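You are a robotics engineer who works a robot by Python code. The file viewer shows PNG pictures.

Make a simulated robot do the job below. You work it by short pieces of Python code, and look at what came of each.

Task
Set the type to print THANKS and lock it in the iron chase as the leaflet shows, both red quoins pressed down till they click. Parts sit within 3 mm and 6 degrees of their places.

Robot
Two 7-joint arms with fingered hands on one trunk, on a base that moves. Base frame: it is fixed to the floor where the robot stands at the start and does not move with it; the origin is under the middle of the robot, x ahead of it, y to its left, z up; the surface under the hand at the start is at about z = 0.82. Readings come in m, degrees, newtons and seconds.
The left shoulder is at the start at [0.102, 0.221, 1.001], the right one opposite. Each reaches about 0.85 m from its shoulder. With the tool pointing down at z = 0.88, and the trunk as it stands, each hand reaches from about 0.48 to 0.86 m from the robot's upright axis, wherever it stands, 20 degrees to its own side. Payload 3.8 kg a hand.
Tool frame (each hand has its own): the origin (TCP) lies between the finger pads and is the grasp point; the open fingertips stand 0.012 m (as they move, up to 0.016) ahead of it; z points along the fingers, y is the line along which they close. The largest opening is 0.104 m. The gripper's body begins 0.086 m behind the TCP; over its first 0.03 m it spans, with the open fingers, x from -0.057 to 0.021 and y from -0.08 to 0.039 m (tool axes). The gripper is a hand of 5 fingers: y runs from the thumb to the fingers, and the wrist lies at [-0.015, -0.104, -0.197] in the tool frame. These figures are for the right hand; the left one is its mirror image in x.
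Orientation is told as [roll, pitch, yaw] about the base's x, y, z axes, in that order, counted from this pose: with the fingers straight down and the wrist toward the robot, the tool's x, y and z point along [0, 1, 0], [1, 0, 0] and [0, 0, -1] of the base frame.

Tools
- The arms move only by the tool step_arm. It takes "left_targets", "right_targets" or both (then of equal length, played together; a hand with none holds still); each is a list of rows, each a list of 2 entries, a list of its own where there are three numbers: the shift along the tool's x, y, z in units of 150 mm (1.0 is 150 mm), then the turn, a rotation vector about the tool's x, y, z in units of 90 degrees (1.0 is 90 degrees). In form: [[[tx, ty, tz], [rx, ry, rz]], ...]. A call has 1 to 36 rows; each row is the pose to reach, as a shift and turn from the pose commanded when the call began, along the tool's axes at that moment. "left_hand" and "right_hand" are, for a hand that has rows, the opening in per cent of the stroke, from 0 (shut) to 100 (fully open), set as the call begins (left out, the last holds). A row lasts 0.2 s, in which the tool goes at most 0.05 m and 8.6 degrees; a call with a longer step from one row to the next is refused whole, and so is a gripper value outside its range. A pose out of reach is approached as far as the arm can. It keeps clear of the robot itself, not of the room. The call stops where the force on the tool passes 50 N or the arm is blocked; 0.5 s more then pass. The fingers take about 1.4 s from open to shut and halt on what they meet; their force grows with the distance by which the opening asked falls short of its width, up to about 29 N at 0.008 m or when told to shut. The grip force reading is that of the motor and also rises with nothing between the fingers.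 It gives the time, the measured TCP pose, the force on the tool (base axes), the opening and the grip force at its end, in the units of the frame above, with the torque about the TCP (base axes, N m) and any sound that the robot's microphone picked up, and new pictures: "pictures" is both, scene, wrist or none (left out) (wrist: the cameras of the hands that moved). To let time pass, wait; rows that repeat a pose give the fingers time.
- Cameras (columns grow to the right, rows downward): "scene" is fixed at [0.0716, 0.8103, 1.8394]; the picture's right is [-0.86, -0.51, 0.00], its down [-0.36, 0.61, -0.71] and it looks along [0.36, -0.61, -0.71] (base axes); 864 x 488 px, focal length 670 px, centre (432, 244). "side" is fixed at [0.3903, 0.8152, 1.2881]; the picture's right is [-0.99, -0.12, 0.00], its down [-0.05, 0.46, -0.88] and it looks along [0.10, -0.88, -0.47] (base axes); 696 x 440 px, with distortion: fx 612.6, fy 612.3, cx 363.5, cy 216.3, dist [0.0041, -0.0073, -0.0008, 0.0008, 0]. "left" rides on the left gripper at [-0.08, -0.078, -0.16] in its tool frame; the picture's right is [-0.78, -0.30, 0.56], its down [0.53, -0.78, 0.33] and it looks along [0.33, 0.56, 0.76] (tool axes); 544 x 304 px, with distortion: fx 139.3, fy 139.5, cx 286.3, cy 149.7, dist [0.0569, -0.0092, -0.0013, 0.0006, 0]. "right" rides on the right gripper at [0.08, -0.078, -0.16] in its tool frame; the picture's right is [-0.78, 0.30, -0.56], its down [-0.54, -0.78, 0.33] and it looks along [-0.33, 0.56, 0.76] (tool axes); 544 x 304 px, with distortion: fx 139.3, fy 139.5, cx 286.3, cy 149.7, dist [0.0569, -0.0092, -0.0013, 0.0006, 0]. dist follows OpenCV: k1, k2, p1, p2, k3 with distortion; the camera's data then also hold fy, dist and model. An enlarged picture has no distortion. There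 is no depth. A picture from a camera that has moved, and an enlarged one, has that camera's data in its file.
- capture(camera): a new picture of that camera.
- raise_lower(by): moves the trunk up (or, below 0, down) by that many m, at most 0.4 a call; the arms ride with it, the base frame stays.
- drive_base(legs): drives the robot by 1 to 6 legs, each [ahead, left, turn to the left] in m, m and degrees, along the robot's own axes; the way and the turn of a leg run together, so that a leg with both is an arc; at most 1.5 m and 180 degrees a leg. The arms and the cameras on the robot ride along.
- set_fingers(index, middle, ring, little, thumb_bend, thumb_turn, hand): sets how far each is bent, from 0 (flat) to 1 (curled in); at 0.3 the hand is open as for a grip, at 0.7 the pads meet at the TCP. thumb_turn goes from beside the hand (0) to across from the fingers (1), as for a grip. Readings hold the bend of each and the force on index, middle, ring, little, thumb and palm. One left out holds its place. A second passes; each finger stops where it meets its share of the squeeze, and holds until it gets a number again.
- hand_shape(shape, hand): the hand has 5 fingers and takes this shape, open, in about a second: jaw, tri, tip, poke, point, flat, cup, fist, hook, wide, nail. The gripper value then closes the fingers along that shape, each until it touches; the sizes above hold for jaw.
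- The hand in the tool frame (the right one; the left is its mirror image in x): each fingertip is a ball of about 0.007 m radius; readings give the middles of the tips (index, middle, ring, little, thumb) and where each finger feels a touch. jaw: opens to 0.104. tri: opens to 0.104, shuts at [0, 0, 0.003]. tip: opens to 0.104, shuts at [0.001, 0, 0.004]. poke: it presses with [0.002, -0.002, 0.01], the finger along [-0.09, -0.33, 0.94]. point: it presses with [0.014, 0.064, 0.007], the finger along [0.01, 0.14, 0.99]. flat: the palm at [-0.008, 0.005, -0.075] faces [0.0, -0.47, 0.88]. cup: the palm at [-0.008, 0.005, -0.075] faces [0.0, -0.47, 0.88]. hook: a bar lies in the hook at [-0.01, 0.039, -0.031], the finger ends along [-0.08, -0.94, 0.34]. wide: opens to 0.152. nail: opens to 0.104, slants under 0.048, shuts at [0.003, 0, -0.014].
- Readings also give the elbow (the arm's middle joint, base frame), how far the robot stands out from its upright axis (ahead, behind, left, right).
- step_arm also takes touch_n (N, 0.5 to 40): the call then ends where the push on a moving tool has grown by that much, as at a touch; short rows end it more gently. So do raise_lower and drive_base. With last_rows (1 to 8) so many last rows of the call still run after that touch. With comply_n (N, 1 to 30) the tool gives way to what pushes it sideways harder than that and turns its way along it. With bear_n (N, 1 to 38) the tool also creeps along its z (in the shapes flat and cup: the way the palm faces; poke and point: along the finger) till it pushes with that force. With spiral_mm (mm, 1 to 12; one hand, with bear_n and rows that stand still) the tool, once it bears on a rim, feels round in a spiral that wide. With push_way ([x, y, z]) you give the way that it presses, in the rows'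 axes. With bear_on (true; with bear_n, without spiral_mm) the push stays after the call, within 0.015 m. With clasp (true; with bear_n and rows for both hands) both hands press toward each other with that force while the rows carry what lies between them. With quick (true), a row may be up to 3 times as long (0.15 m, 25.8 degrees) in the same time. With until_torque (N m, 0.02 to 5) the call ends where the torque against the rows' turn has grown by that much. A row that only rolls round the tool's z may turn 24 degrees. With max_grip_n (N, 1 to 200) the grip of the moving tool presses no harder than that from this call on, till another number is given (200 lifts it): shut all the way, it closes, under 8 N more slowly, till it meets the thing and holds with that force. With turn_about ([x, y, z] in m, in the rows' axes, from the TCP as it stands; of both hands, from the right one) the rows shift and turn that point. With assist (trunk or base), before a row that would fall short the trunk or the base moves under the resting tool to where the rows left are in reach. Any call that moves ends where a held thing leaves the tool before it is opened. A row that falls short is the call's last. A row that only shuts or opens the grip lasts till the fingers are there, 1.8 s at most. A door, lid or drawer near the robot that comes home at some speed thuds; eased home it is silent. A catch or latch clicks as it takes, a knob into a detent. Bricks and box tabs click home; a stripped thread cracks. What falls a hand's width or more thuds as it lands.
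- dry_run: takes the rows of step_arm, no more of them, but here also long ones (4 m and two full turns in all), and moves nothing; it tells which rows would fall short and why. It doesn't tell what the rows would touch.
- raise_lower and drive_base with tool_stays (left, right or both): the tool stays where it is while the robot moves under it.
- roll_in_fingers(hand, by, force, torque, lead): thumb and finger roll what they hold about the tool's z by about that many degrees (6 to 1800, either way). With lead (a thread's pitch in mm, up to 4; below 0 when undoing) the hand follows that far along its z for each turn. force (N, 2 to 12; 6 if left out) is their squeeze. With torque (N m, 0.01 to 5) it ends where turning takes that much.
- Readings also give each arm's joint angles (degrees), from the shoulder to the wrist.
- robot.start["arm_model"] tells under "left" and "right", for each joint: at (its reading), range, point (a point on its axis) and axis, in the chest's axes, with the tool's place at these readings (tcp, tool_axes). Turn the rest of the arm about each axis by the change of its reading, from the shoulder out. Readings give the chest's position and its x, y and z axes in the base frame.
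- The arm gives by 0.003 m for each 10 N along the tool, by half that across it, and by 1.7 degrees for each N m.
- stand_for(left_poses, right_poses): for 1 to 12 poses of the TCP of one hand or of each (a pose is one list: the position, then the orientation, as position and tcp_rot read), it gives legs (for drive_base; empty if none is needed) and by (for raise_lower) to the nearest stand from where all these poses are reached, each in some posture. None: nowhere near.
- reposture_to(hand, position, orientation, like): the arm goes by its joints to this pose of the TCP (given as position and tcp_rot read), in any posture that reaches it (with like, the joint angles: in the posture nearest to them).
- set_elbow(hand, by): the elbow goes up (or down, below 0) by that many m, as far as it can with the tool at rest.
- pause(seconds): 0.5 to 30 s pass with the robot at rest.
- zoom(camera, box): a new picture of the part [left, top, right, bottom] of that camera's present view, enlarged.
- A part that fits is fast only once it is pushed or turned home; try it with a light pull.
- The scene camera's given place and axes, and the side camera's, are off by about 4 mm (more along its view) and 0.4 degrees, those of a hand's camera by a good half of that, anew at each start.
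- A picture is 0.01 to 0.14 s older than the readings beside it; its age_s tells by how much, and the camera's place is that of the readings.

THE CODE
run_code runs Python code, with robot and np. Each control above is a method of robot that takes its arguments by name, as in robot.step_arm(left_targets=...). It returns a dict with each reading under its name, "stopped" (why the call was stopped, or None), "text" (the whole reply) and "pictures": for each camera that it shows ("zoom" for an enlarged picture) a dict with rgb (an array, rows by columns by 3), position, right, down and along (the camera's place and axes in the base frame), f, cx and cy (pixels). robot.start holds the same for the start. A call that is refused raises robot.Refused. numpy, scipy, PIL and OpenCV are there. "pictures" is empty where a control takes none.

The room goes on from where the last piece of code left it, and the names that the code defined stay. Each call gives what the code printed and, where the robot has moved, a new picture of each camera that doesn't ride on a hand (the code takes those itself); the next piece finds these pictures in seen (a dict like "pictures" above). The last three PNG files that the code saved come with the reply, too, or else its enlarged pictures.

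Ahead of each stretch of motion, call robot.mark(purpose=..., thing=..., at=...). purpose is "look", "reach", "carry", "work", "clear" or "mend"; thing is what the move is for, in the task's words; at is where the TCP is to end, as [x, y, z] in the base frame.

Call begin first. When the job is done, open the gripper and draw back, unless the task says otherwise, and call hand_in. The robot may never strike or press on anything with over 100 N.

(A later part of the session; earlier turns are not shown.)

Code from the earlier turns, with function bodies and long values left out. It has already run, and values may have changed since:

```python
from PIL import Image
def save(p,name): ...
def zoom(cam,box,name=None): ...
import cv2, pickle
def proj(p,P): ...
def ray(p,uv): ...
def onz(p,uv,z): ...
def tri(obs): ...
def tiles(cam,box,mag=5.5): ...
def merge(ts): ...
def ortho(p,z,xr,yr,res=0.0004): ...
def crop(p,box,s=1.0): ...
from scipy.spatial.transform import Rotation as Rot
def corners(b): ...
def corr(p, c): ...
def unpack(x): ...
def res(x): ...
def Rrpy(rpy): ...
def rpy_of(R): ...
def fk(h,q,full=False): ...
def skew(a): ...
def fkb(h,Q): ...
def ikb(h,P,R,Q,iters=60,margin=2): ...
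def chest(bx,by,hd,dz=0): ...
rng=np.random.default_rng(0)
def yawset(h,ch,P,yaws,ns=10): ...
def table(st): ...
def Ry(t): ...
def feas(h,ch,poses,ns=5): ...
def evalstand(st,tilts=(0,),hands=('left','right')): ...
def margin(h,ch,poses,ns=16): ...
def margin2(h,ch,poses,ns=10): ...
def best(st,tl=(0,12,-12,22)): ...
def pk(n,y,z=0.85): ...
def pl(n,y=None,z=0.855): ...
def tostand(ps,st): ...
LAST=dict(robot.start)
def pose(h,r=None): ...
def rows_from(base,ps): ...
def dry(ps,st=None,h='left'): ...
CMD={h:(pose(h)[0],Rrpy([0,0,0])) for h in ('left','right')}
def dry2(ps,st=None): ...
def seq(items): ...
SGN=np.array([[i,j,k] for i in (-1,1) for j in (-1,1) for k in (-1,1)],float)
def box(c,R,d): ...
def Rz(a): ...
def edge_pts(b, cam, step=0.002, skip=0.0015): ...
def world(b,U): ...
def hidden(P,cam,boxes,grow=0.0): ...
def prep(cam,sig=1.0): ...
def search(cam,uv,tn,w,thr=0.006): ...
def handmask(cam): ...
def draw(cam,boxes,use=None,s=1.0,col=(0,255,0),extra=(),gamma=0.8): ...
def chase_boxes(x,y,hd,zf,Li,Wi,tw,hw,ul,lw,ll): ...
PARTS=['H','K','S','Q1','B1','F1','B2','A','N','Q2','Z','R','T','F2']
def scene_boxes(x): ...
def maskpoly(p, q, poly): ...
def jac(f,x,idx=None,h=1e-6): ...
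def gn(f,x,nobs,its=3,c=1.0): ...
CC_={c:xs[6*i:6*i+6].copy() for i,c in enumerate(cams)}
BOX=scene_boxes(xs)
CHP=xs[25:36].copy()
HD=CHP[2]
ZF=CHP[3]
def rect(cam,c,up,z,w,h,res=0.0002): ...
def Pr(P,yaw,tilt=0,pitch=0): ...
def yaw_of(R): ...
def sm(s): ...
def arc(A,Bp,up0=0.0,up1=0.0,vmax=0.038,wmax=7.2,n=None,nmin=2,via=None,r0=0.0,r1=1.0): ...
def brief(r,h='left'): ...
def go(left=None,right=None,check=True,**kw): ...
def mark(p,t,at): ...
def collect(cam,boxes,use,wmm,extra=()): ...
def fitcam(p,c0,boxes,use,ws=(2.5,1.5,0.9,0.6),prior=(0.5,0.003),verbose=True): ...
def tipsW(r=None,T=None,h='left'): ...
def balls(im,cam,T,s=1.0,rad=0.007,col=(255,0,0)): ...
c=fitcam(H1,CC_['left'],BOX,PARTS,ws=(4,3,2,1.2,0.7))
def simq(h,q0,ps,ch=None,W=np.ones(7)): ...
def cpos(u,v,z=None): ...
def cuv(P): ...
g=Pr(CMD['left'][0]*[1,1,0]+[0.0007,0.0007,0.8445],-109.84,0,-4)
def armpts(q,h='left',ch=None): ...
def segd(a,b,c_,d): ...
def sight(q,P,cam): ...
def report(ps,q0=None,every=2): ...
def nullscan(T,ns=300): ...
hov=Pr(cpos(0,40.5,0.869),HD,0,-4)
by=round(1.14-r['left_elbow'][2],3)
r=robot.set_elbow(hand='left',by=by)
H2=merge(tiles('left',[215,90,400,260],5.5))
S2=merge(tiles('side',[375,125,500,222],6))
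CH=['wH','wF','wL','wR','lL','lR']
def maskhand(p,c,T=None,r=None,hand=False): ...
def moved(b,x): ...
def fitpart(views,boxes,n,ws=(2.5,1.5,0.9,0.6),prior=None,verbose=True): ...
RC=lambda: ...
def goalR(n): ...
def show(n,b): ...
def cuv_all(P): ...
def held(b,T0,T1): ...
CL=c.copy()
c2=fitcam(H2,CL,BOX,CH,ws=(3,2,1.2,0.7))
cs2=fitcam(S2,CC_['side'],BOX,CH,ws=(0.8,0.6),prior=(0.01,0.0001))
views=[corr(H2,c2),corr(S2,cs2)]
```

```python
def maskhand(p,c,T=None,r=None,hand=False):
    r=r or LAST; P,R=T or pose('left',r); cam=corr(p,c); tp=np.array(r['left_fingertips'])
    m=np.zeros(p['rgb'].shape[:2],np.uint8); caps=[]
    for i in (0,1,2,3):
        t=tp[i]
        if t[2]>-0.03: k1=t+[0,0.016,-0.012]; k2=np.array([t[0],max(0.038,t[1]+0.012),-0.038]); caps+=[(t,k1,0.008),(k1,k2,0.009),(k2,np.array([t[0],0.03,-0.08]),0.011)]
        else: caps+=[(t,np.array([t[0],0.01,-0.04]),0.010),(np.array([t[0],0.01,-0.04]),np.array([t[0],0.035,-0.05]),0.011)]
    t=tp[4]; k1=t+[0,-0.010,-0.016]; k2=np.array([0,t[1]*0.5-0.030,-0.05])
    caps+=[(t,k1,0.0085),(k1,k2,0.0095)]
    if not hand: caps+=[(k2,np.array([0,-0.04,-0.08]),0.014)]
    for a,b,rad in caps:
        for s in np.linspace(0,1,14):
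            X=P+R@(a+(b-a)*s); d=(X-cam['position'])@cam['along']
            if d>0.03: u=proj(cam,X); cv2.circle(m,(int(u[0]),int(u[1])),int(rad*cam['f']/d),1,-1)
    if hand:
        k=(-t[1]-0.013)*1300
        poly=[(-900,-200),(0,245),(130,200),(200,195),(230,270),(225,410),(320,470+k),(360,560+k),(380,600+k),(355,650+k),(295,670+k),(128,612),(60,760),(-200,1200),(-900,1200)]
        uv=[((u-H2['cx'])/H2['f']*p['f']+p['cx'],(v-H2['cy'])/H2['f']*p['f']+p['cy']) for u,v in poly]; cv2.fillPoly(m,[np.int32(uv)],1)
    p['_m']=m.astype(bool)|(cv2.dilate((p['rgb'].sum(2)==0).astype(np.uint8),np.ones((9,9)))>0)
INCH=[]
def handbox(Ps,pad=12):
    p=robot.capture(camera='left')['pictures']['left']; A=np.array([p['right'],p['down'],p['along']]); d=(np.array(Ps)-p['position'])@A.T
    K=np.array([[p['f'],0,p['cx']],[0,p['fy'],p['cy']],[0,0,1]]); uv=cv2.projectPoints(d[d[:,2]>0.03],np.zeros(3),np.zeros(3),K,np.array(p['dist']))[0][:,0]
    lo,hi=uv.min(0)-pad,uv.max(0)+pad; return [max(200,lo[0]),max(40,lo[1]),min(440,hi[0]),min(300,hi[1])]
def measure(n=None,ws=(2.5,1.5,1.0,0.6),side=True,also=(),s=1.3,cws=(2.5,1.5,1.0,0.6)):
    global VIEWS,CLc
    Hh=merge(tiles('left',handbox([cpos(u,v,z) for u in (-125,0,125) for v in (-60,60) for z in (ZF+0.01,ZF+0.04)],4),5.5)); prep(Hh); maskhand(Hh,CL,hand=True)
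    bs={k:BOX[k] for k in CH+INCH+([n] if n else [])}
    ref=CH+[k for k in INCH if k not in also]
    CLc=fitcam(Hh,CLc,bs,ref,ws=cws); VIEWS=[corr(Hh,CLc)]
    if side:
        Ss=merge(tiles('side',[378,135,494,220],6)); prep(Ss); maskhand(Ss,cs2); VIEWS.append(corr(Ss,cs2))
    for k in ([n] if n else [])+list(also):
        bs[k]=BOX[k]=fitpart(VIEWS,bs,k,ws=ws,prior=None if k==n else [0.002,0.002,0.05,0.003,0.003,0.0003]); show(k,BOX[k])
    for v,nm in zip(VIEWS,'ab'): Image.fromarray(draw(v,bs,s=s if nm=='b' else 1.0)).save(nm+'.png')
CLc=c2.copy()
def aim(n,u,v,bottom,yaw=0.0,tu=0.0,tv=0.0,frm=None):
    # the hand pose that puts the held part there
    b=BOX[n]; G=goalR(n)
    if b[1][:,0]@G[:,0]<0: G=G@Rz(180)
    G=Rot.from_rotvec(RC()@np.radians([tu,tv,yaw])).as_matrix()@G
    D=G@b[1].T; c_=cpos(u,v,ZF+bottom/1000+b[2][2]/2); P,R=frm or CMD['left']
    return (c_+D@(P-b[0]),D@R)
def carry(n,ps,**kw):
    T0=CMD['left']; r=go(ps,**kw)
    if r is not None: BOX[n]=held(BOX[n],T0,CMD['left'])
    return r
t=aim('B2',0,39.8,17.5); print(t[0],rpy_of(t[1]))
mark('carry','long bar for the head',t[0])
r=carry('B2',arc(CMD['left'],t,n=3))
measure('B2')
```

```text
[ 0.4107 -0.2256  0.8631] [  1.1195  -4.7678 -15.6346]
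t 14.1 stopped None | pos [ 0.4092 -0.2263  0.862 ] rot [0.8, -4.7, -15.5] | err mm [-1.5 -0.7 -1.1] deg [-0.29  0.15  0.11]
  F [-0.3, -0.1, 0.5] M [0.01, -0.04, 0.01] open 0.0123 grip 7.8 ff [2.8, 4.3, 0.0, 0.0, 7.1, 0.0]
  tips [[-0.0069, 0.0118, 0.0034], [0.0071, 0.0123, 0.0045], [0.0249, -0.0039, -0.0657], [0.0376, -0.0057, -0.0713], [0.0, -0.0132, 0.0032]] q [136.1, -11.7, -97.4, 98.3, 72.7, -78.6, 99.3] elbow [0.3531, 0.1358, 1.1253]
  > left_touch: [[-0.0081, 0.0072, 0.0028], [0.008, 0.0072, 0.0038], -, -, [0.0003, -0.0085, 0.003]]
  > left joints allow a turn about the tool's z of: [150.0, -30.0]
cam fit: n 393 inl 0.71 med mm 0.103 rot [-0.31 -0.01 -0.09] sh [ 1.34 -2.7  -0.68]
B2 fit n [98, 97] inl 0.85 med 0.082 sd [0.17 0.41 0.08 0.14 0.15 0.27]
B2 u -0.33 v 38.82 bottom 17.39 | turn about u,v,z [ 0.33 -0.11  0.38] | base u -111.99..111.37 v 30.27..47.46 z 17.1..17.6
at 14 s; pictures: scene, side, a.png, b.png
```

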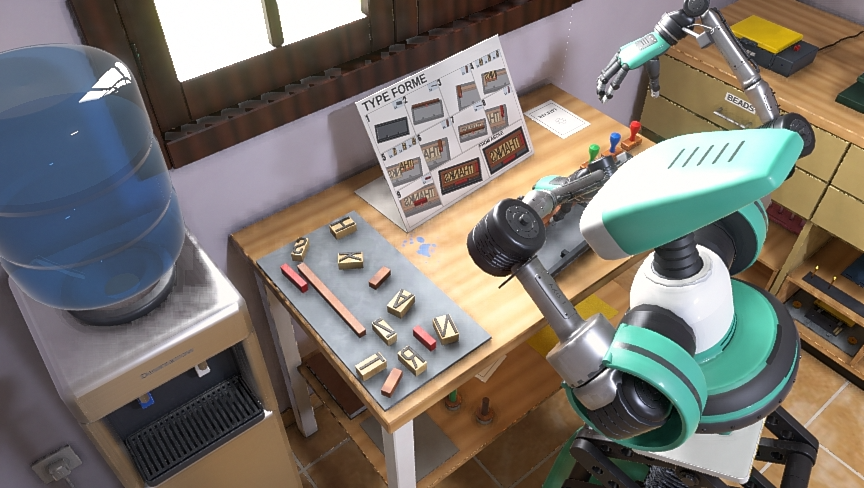

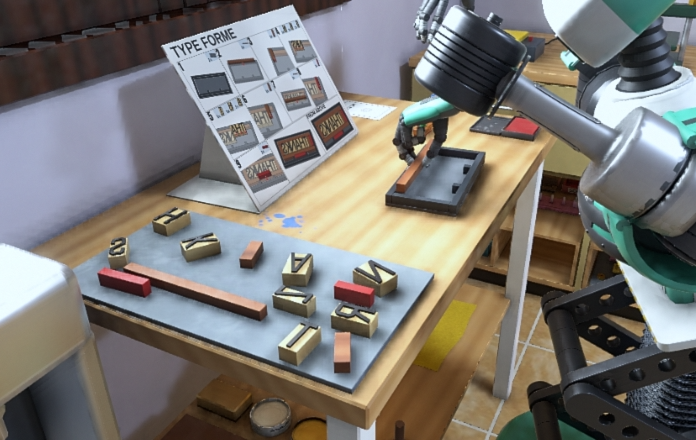

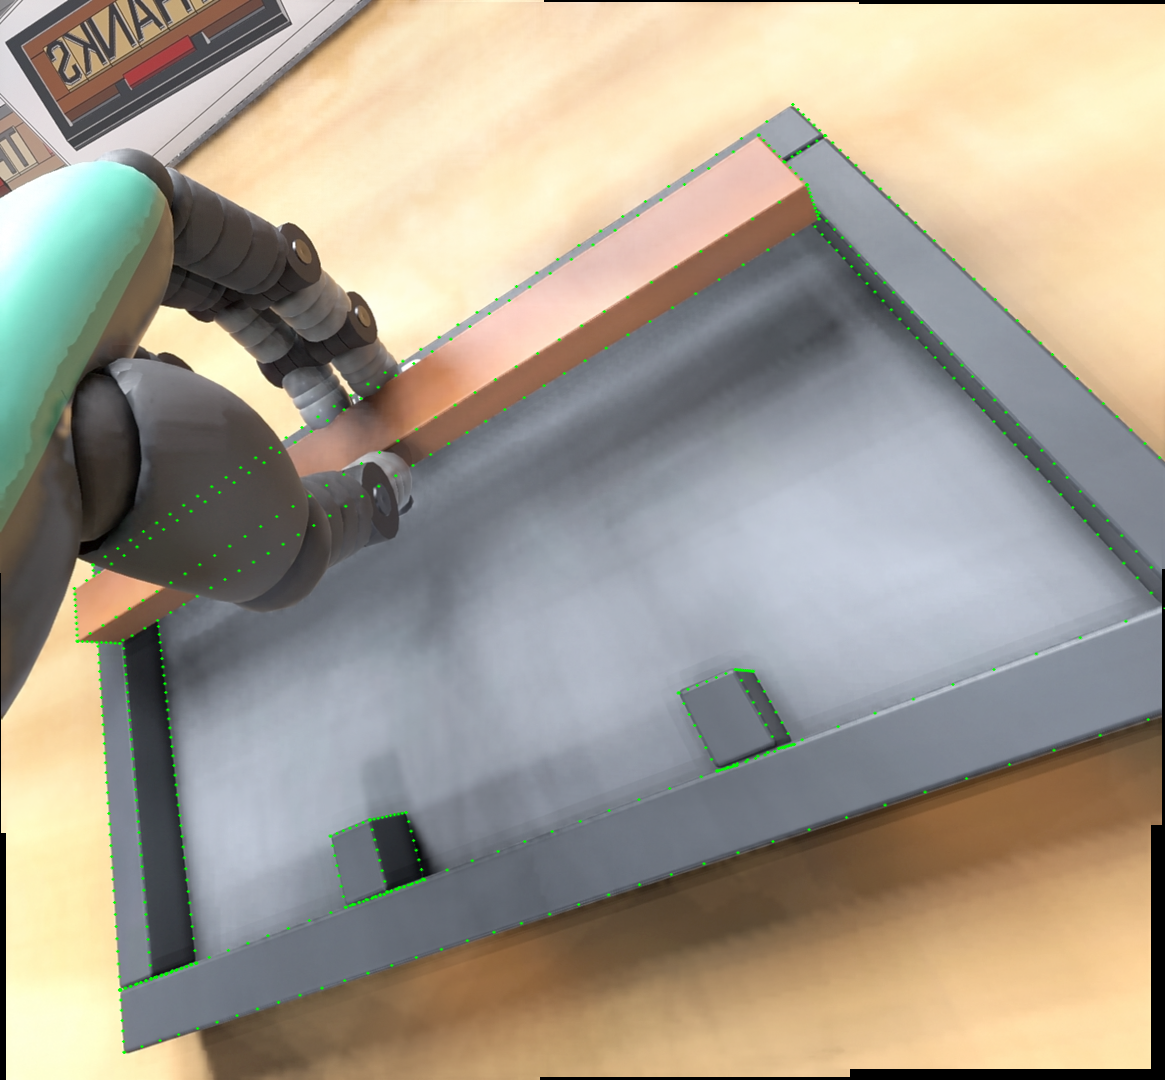

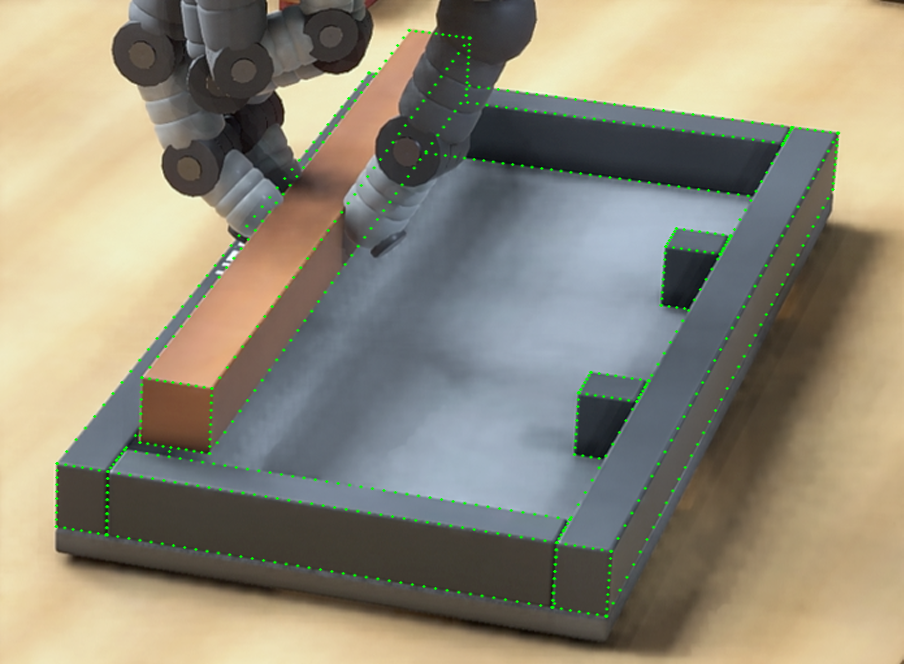

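```python
ps=[aim('B2',0,39.0,15.5,yaw=0.2,tu=0.3),aim('B2',0,39.3,13.2,yaw=0.1,tu=0.3),aim('B2',0,40.5,11.8,tu=0.3),aim('B2',0,41.2,11.2,tu=0.3)]
mark('carry','long bar for the head',ps[-1][0])
r=carry('B2',ps,touch_n=3)
measure('B2')
```

```text
t 15.4 stopped None | pos [ 0.4116 -0.228   0.8577] rot [1.0, -4.8, -16.0] | err mm [-1.3 -1.4  0.7] deg [-0.23 -0.    0.  ]
  F [0.1, -0.3, 0.0] M [0.0, 0.03, 0.01] open 0.0122 grip 8.3 ff [2.7, 4.3, 0.0, 0.0, 7.6, 0.0]
  tips [[-0.0069, 0.0118, 0.0034], [0.0071, 0.0123, 0.0045], [0.0249, -0.0039, -0.0657], [0.0376, -0.0057, -0.0713], [-0.0003, -0.0151, 0.0032]] q [130.0, -11.2, -94.2, 98.1, 67.3, -83.3, 97.1] elbow [0.3672, 0.1335, 1.0971]
  > left_touch: [[-0.0081, 0.0067, 0.0027], [0.0085, 0.0066, 0.0033], -, -, [0.0003, -0.0086, 0.003]]
  > left joints allow a turn about the tool's z of: [150.0, -30.0]
cam fit: n 391 inl 0.76 med mm 0.092 rot [-0.27  0.03 -0.12] sh [ 1.18 -3.56 -0.74]
B2 fit n [98, 92] inl 0.81 med 0.112 sd [0.17 0.43 0.08 0.13 0.17 0.25]
B2 u 0.22 v 41.08 bottom 12.04 | turn about u,v,z [-0.42  0.2   0.08] | base u -111.45..111.83 v 33.01..49.03 z 11.6..12.5
at 15 s; pictures: scene, side, a.png, b.png
```

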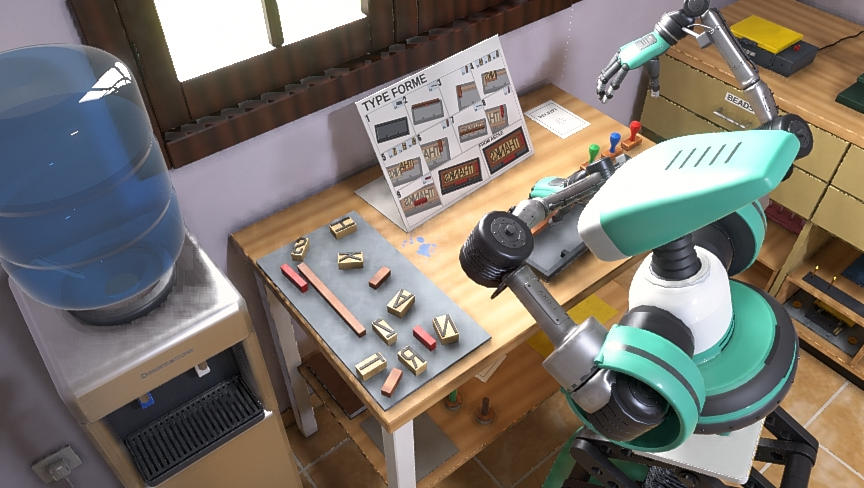

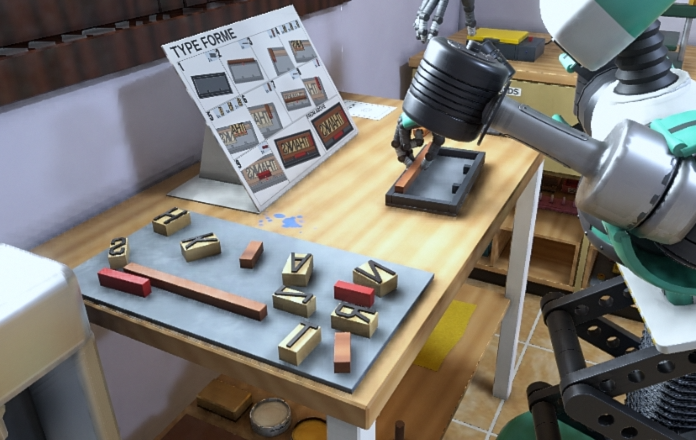

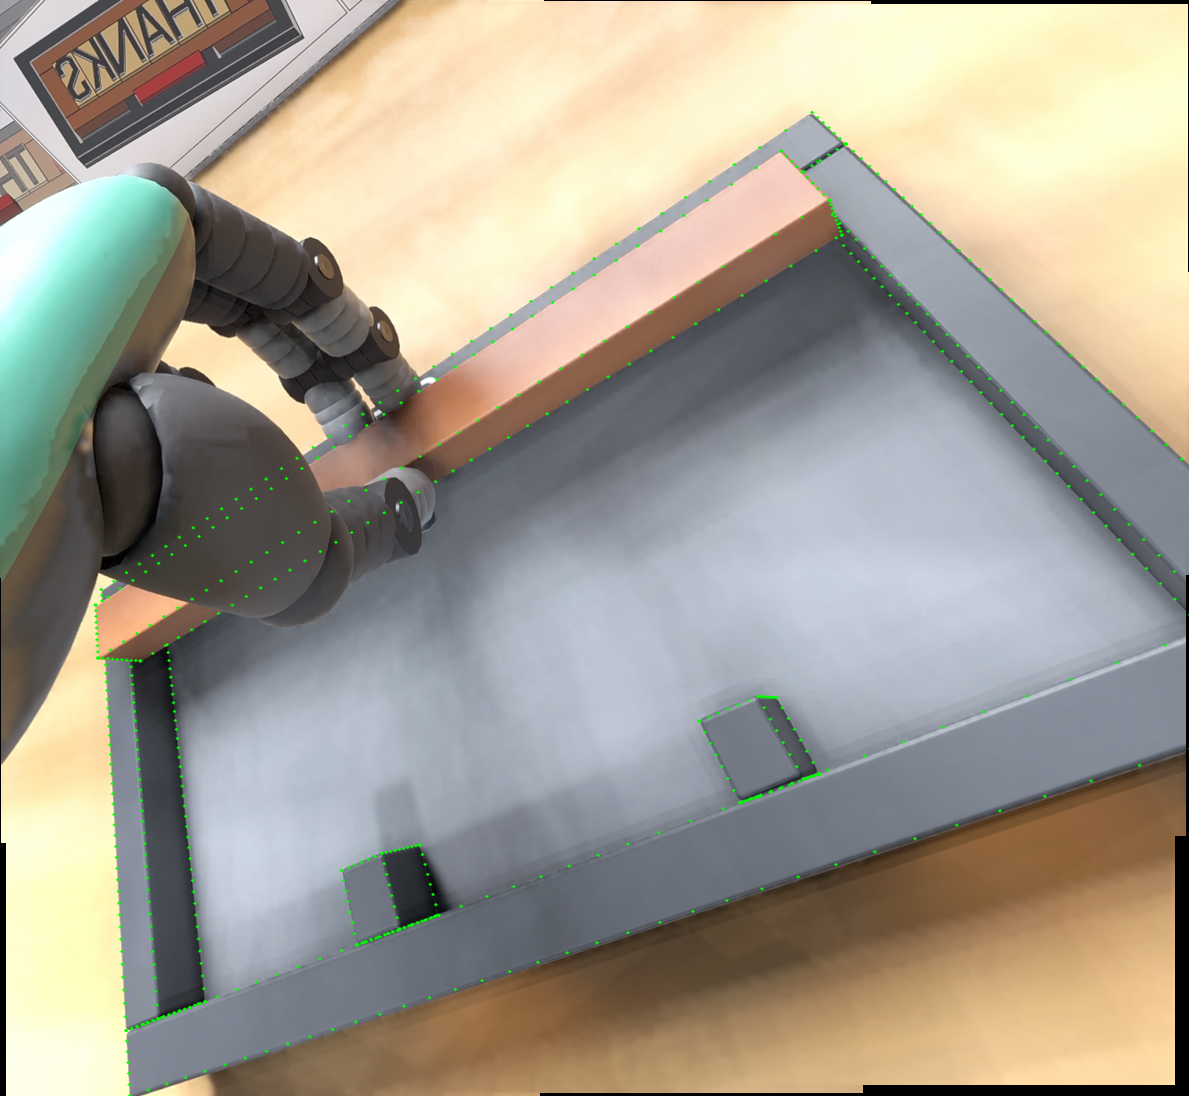

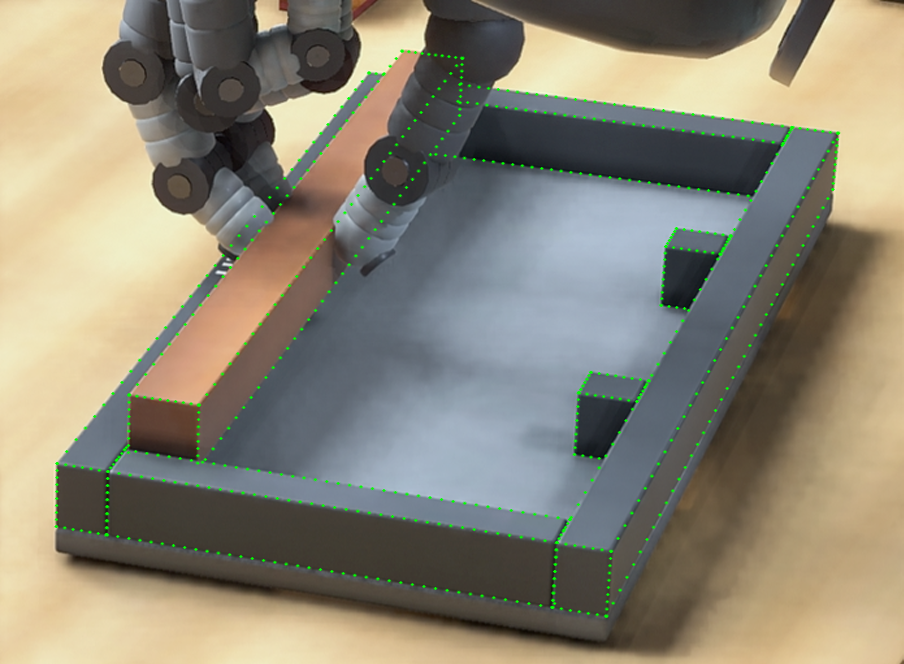

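```python
mark('clear','long bar for the head',CMD['left'][0])
r=go([CMD['left']],left_hand=22)
b=BOX['B2']; BOX['B2']=box(cpos(0,41,ZF+b[2][2]/2),RC(),b[2]); INCH.append('B2')
measure(None,also=['B2'])
```

```text
t 16.9 stopped None | pos [ 0.4114 -0.2273  0.8555] rot [1.0, -4.8, -16.0] | err mm [-1.5 -0.7 -1.5] deg [-0.23 -0.    0.  ]
  F [-0.4, -0.3, -0.4] M [0.02, -0.01, 0.0] open 0.0217 grip 0.1 ff [0.1, 0.1, 0.1, 0.1, 0.1, 0.0]
  tips [[-0.0077, 0.0184, 0.003], [0.0074, 0.0183, 0.0039], [0.0255, -0.0078, -0.0568], [0.0362, -0.0087, -0.0634], [-0.0009, -0.0196, 0.0027]] q [129.9, -11.1, -94.4, 98.2, 67.2, -83.2, 97.2] elbow [0.366, 0.1318, 1.095]
  > left joints allow a turn about the tool's z of: [150.0, -30.0]
cam fit: n 429 inl 0.72 med mm 0.102 rot [-0.27  0.07  0.01] sh [ 0.61 -3.99 -2.13]
B2 fit n [102, 92] inl 0.85 med 0.08 sd [0.08 0.11 0.06 0.1  0.14 0.17]
B2 u 0.01 v 40.15 bottom 0.01 | turn about u,v,z [-0.03 -0.01 -0.01] | base u -111.62..111.65 v 32.27..48.02 z -0.0..0.0
at 17 s; pictures: scene, side, a.png, b.png
```

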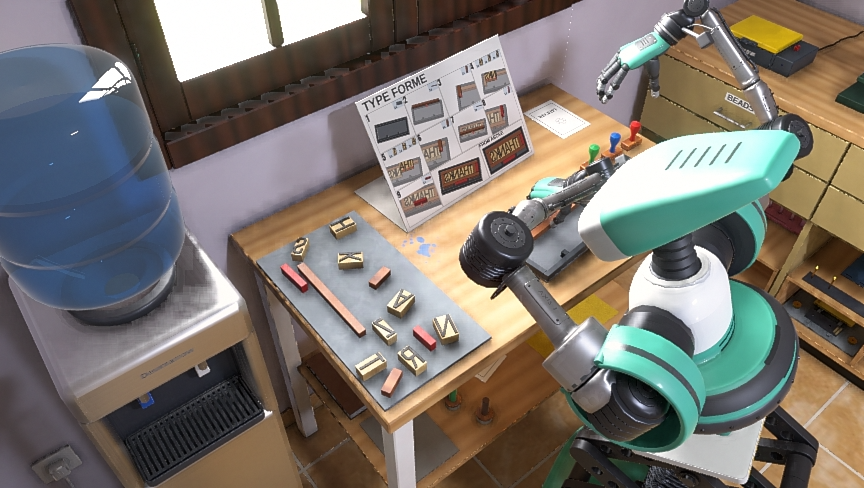

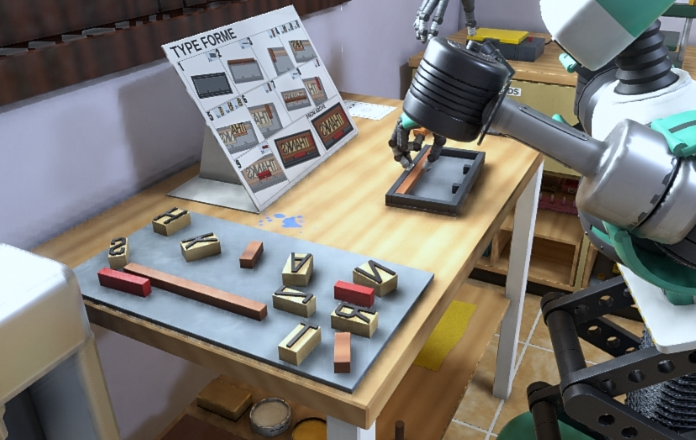

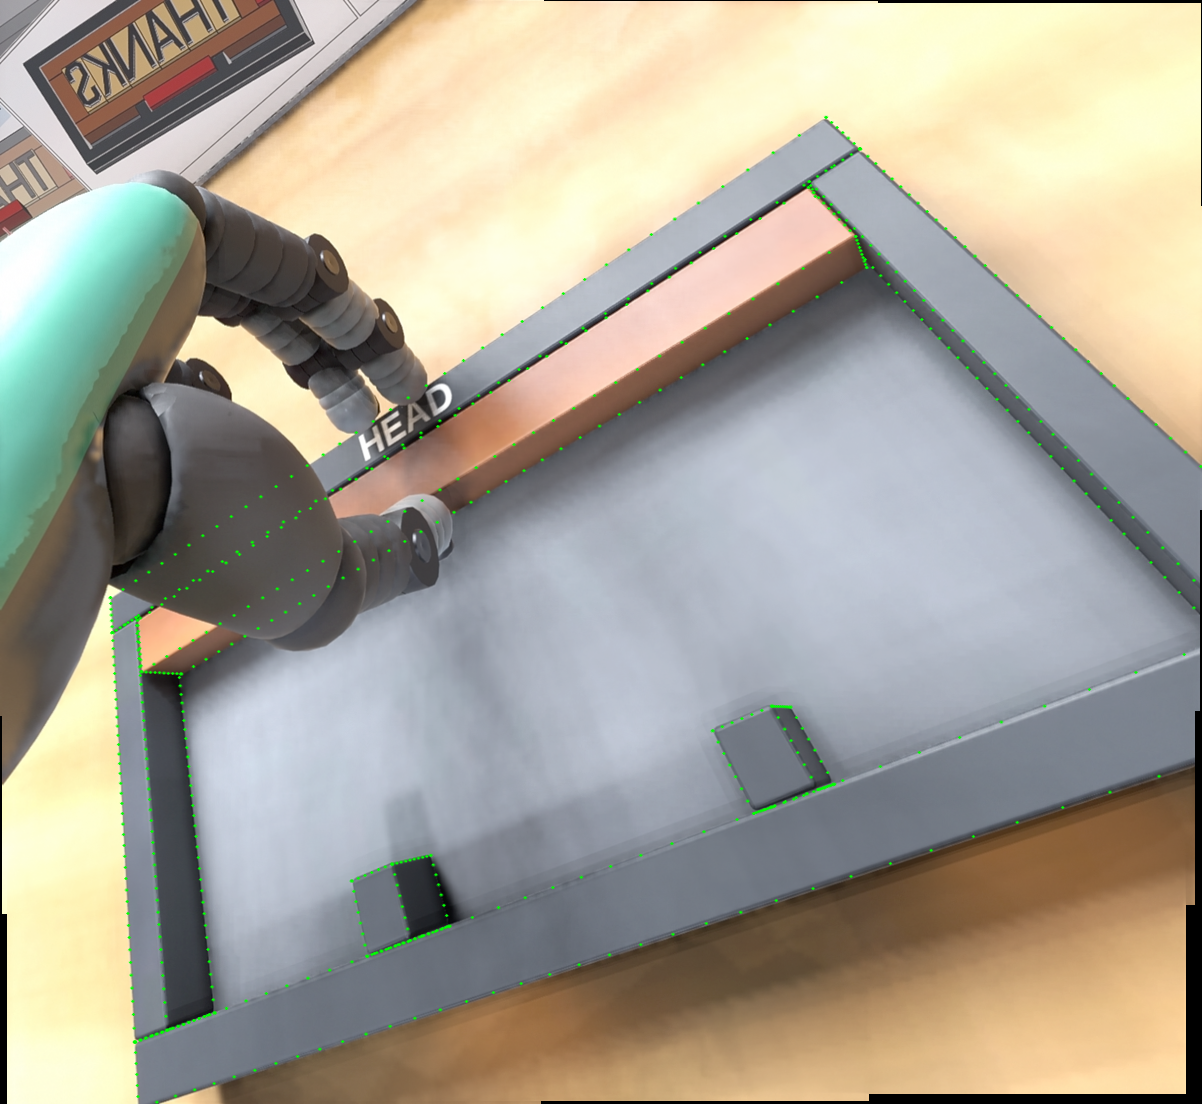

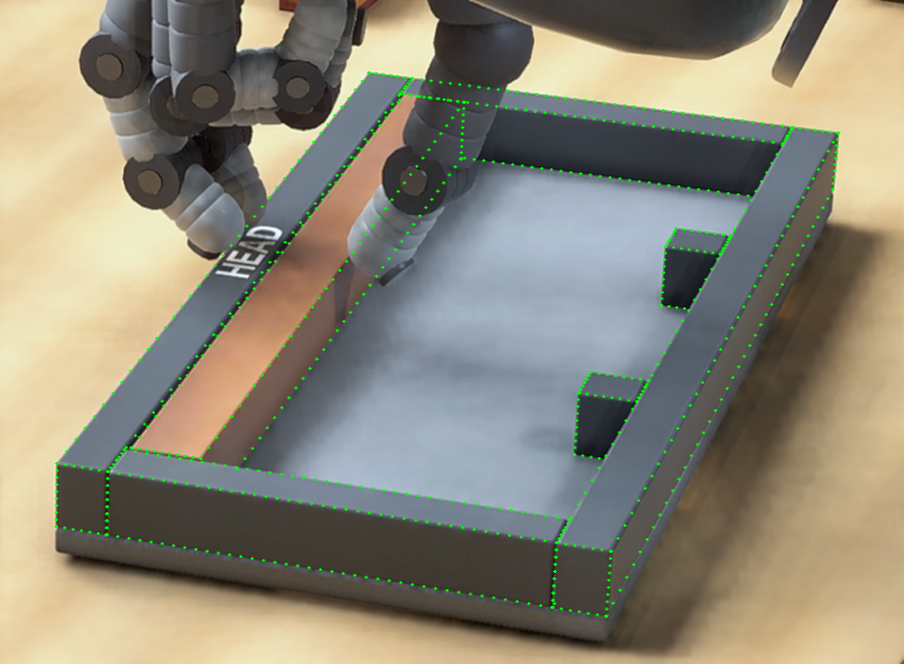

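```python
sc=corr(robot.start['pictures']['scene'],CC_['scene']); sd=corr(robot.start['pictures']['side'],CC_['side'])
print(tri([(sc,(243,300)),(sd,(68,252))]))
for z in (0.95,1.0,1.05): print(z,[onz(sc,u,z).round(3) for u in ((247,303),(78,413),(185,228))], onz(sd,(70,255),z))
lc=robot.start['pictures']['left']
def rayd(p,u):
    K=np.array([[p['f'],0,p['cx']],[0,p['fy'],p['cy']],[0,0,1]]); x=cv2.undistortPoints(np.array([[u]],float),K,np.array(p['dist']))[0,0]
    return (p['cx']+p['f']*x[0],p['cy']+p['f']*x[1])
print(tri([(sc,(243,300)),(lc,rayd(lc,(309,137)))]), tri([(sc,(186,230)),(lc,rayd(lc,(270,58)))]))
def yawpart(n,near):
    y=np.degrees(np.arctan2(BOX[n][1][1,0],BOX[n][1][0,0])); return y+180*round((near-y)/180)
hv=Pr([*BOX['F2'][0][:2],0.875],yawpart('F2',-82),0,-3)
L=arc(CMD['left'],hv,0.08,0.06); o=report(L)
print(robot.dry_run(left_targets=rows_from(CMD['left'],L+[Pr([*BOX['F2'][0][:2],0.843],yawpart('F2',-82),0,-3)]))['text'])
```

```text
(array([0.7154, 0.3623, 0.9974]), [3.6, 3.6])
0.95 [array([0.737, 0.338, 0.95 ]), array([0.808, 0.633, 0.95 ]), array([0.97 , 0.257, 0.95 ])] [0.7681 0.293  0.95  ]
1.0 [array([0.699, 0.365, 1.   ]), array([0.766, 0.643, 1.   ]), array([0.919, 0.288, 1.   ])] [0.7128 0.3697 1.    ]
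1.05 [array([0.661, 0.392, 1.05 ]), array([0.725, 0.653, 1.05 ]), array([0.868, 0.32 , 1.05 ])] [0.6574 0.4463 1.05  ]
(array([0.7606, 0.2862, 0.826 ]), [64.6, 64.6]) (array([0.9712, 0.2491, 0.9632]), [18.7, 18.7])
0 [ 0.413 -0.226  0.863] -16 elbow [0.366 0.136 1.099] q [130. -11. -94.  98.  68. -84.  96.] err 0.0
2 [ 0.417 -0.196  0.898] -20 elbow [0.371 0.178 1.113] q [132.  -3. -90. 104.  70. -83.  91.] err 0.0
4 [ 0.426 -0.124  0.914] -29 elbow [0.371 0.271 1.109] q [131.  16. -88. 118.  72. -77.  78.] err 0.0
6 [ 0.435 -0.05   0.92 ] -39 elbow [0.346 0.362 1.087] q [129.  35. -86. 127.  77. -70.  60.] err 0.0
8 [0.445 0.024 0.923] -49 elbow [0.296 0.435 1.058] q [125.  53. -83. 131.  87. -64.  35.] err 0.0
10 [0.454 0.099 0.922] -58 elbow [0.24  0.478 1.033] q [121.  67. -81. 129. 102. -62.   6.] err 0.0
12 [0.463 0.173 0.918] -68 elbow [0.199 0.498 1.019] q [117.  76. -79. 122. 116. -67. -22.] err 0.0
14 [0.473 0.246 0.908] -78 elbow [0.179 0.504 1.012] q [115.  81. -79. 112. 125. -76. -45.] err 0.0
16 [0.477 0.284 0.881] -83 elbow [0.173 0.506 1.007] q [112.  82. -81. 106. 127. -79. -58.] err 0.0
17 [0.477 0.284 0.875] -83 elbow [0.172 0.506 1.006] q [111.  82. -81. 106. 127. -79. -58.] err 0.0
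sight side/scene 0.025 -0.001
every row is in reach
left fingertips at the last pose, as now bent (base frame): [[0.471, 0.265, 0.84], [0.487, 0.266, 0.84], [0.5, 0.298, 0.899], [0.511, 0.301, 0.905], [0.474, 0.303, 0.839]]
at 17 s; pictures: scene, side
```

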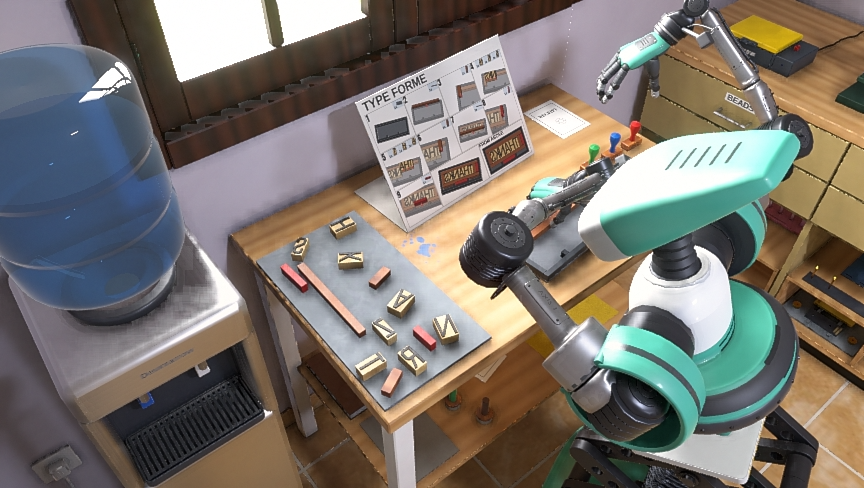

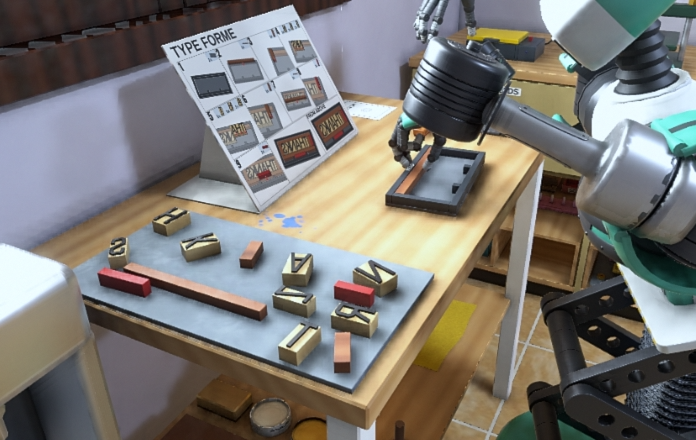

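```python
hv=Pr([*BOX['F2'][0][:2],0.880],yawpart('F2',-82),0,-3)
mark('reach','short bar for the left end',hv[0])
r=go(arc(CMD['left'],hv,0.08,0.06),left_hand=60)
r=robot.hand_shape(shape='tip',hand='left'); LAST.update(r); brief(r)
TRAY=[n for n in PARTS if n not in INCH]
def lookpick(n,s=1.0):
    global HP,CLt
    b=BOX[n]; HP=merge(tiles('left',[225,105,400,275],5.0)); prep(HP); maskhand(HP,CL,hand=True)
    bs={k:BOX[k] for k in PARTS if k not in INCH}
    CLt=fitcam(HP,CL,bs,list(bs),ws=(3,2,1.2,0.7)); cam=corr(HP,CLt); cam0=corr(HP,CL)
    # true tool pose = the read one moved as the camera is
    A0=np.array([cam0['right'],cam0['down'],cam0['along']]).T; A1=np.array([cam['right'],cam['down'],cam['along']]).T; D=A1@A0.T
    P,R=pose('left'); Pt=cam['position']+D@(P-cam0['position'])+OFFT@R.T; Rt=D@R
    print('true-read',((Pt-P)*1000).round(1),'true-cmd',((Pt-CMD['left'][0])*1000).round(1),'rot',np.degrees(Rot.from_matrix(Rt@CMD['left'][1].T).as_rotvec()).round(2))
    im=draw(cam,bs); balls(im,cam,tipsW(T=(Pt,Rt))[[0,4]]); Image.fromarray(im).save('a.png')
    return Pt,Rt
OFFT=Rrpy([0.3,0,-109.9]).T@np.array([0.001,-0.0002,-0.0003]); print(OFFT)
TT=lookpick('F2')
```

```text
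t 20.9 stopped None | pos [0.4773 0.2835 0.8781] rot [-0.2, -3.2, -82.5] | err mm [-0.1 -0.7 -1.9] deg [-0.22  0.17  0.05]
  F [-0.4, 0.4, 0.1] M [0.03, 0.03, 0.02] open 0.0628 grip 0.0 ff [0.1, 0.0, 0.1, 0.1, 0.0, 0.0]
  tips [[-0.0079, 0.038, 0.004], [0.0078, 0.0381, 0.0037], [0.0246, -0.0068, -0.0556], [0.0359, -0.0077, -0.0624], [0.0006, -0.0394, 0.0024]] q [98.4, 81.4, -67.8, 105.8, 125.8, -79.9, -57.5] elbow [0.1732, 0.5035, 0.998]
  > left joints allow a turn about the tool's z of: [130.0, -220.0]
t 21.8 stopped None | pos [0.4774 0.2834 0.8784] rot [-0.1, -3.2, -82.4] | err mm [ 0.  -0.8 -1.6] deg [-0.21  0.07  0.16]
  F [0.1, -1.0, -1.1] M [0.01, 0.01, -0.06] open 0.0906 grip 0.1 ff [0.0, 0.0, 0.0, 0.0, 0.1, 0.1]
  tips [[0.0005, 0.0585, 0.003], [0.0086, -0.0031, -0.0428], [0.0246, -0.0068, -0.0556], [0.0359, -0.0077, -0.0624], [0.0003, -0.0592, 0.0017]] q [98.4, 81.3, -67.8, 105.9, 125.7, -79.8, -57.4] elbow [0.1732, 0.5035, 0.998]
[ 0.001  -0.0002  0.0003]
cam fit: n 513 inl 0.8 med mm 0.094 rot [-0.22  0.12 -0.17] sh [ 1.16 -1.96 -1.17]
true-read [ 1.3  0.3 -1. ] true-cmd [ 1.3 -0.4 -2.6] rot [-0.26  0.28  0.22]
at 27 s; pictures: scene, side, a.png
```

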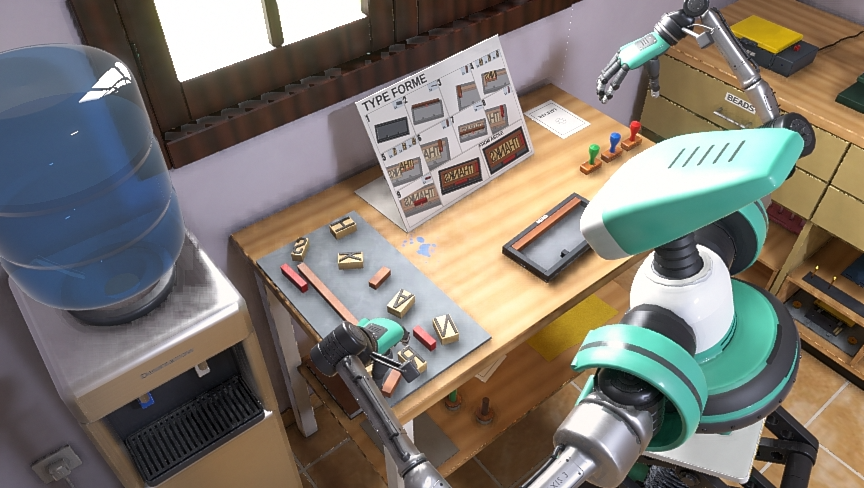

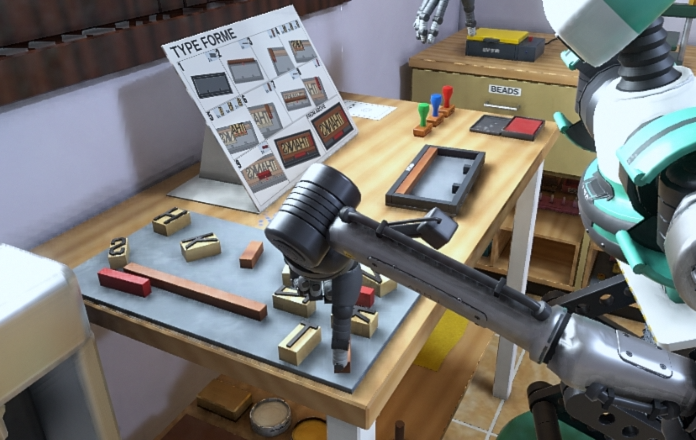

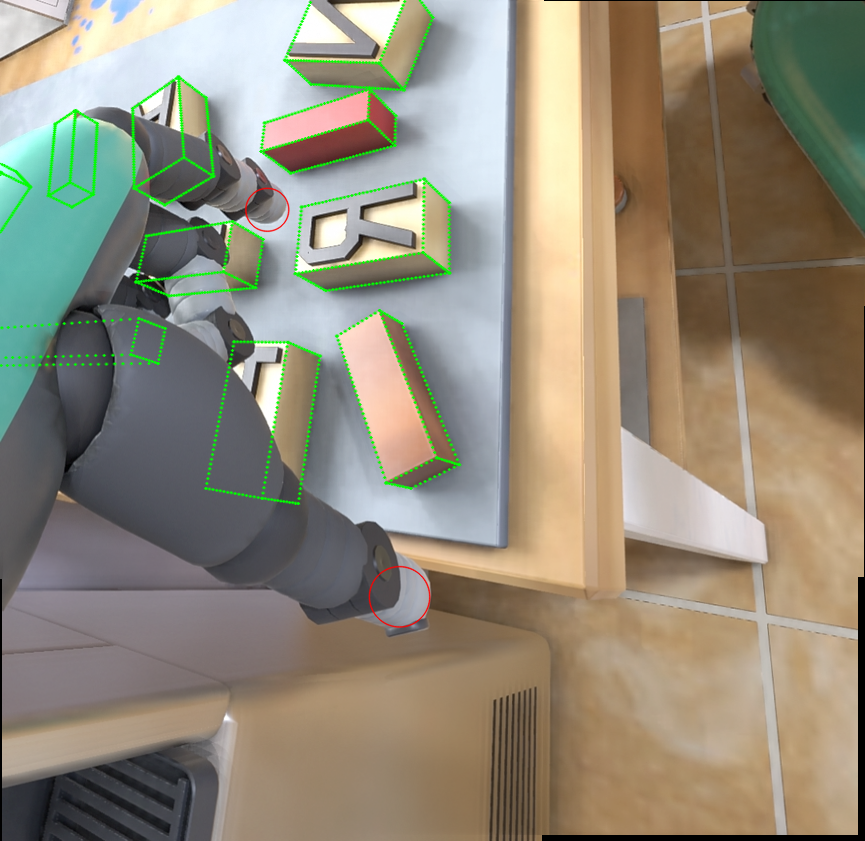

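```python
yF=yawpart('F2',-82)-90
hv=Pr([*BOX['F2'][0][:2],0.870],yF,0,0)
L=arc(CMD['left'],hv); o=report(L,every=4); print(armpts(o[-1][0]))
test=L+[Pr([*BOX['F2'][0][:2],0.843],yF),Pr([*BOX['F2'][0][:2],0.9],yF),Pr(cpos(-103,7,0.9),HD-90),Pr(cpos(-103,7,0.85),HD-90)]
d=robot.dry_run(left_targets=rows_from(CMD['left'],test))['text']; print(d)
if 'every row' in d:
    mark('reach','short bar for the left end',hv[0])
    r=go(L,left_hand=25); TT=lookpick('F2')
```

```text
0 [0.477 0.284 0.88 ] -84 elbow [0.176 0.505 1.001] q [ 99.  81. -68. 105. 126. -81. -58.] err 0.0
4 [0.477 0.284 0.877] -107 elbow [0.219 0.489 0.995] q [ 99.  72. -68.  96. 127. -96. -76.] err 0.0
8 [0.477 0.284 0.874] -135 elbow [0.263 0.465 0.991] q [ 101.   62.  -69.   89.  125. -112.  -96.] err 0.0
12 [0.477 0.284 0.871] -162 elbow [0.285 0.444 1.054] q [ 126.   55. -104.   86.  130. -115. -125.] err 0.0
15 [0.477 0.284 0.87 ] -173 elbow [0.29  0.433 1.076] q [ 133.   52. -113.   87.  130. -115. -135.] err 0.0
sight side/scene 0.073 -0.028
[[0.1005 0.1518 1.0033]
 [0.1005 0.2209 1.0033]
 [0.15   0.2895 1.0258]
 [0.2899 0.4328 1.0764]
 [0.3942 0.4011 1.0787]
 [0.5829 0.2828 1.0673]
 [0.5501 0.2785 1.0233]]
every row is in reach
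left fingertips at the last pose, as now bent (base frame): [[0.39, -0.178, 0.848], [0.414, -0.119, 0.897], [0.43, -0.12, 0.906], [0.441, -0.122, 0.912], [0.419, -0.062, 0.849]]
t 33.1 stopped None | pos [0.4768 0.2838 0.8698] rot [0.2, 0.1, -172.4] | err mm [-0.6 -0.4 -0.2] deg [-0.19 -0.13  0.16]
  F [1.4, 0.2, -0.3] M [0.0, 0.02, 0.0] open 0.0268 grip 0.1 ff [0.0, 0.0, 0.1, 0.1, 0.0, 0.0]
  tips [[-0.0011, 0.0193, 0.0045], [0.0094, -0.0042, -0.0475], [0.0244, -0.0078, -0.0549], [0.0359, -0.0077, -0.0624], [-0.0001, -0.0202, 0.0021]] q [132.0, 52.0, -111.9, 87.4, 129.6, -115.2, -134.9] elbow [0.2876, 0.4342, 1.0751]
  > left joints allow a turn about the tool's z of: [40.0, -300.0]
cam fit: n 416 inl 0.83 med mm 0.081 rot [-0.25 -0.01 -0.03] sh [-0.18 -2.38 -2.69]
true-read [ 0.6 -2.   1.3] true-cmd [-0.  -2.4  1.1] rot [-0.17 -0.11  0.2 ]
at 33 s; pictures: scene, side, a.png
```

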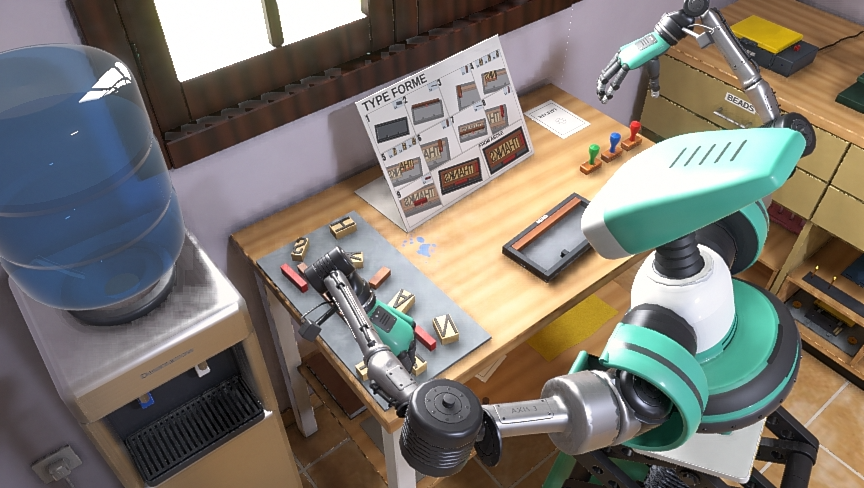

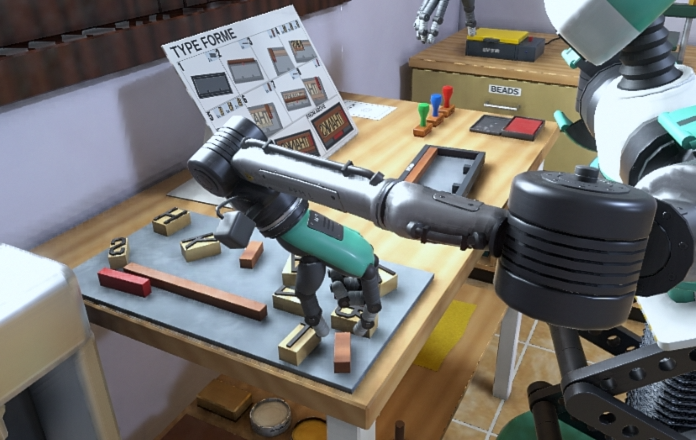

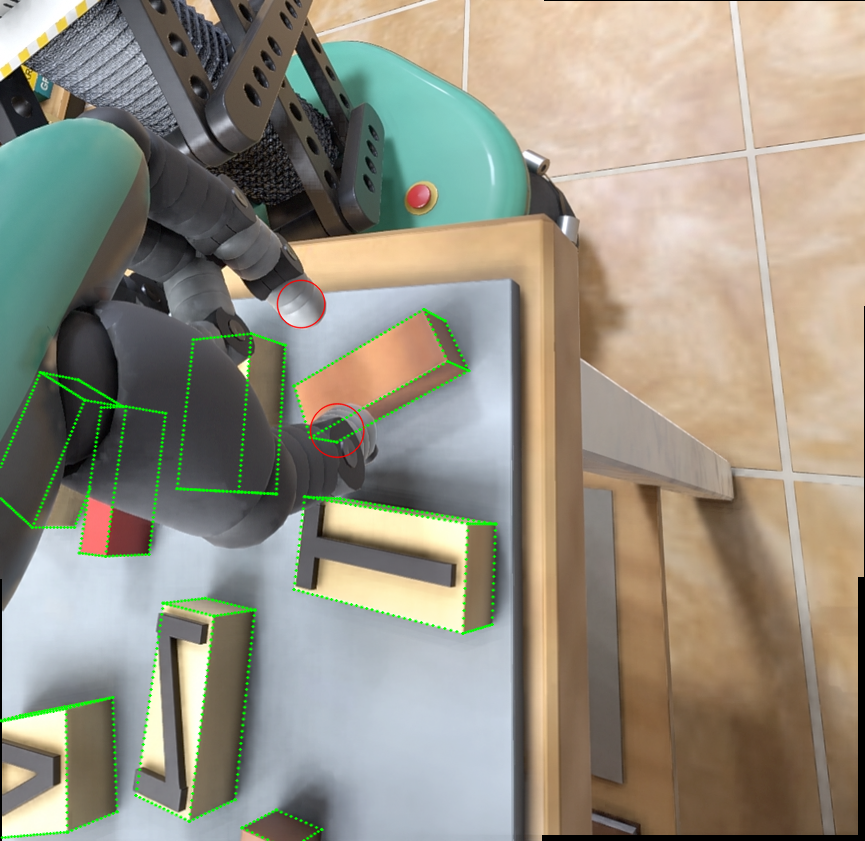

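```python
u=proj(robot.start['pictures']['side'],TT[0]); pS=zoom('side',[u[0]-55,u[1]-28,u[0]+55,u[1]+42]); cs=corr(pS,CC_['side'])
Image.fromarray(balls(draw(cs,BOX,['F2','T','R'],s=1.5,gamma=0.6),cs,tipsW(T=TT)[[0,4]],s=1.5)).save('a.png')
pH=zoom('left',[255,145,325,215]); ch_=corr(pH,CLt)
Image.fromarray(balls(draw(ch_,BOX,['F2'],s=2,gamma=0.6),ch_,tipsW(T=TT)[[0,4]],s=2)).save('b.png')
```

```text
at 33 s; pictures: a.png, b.png
```

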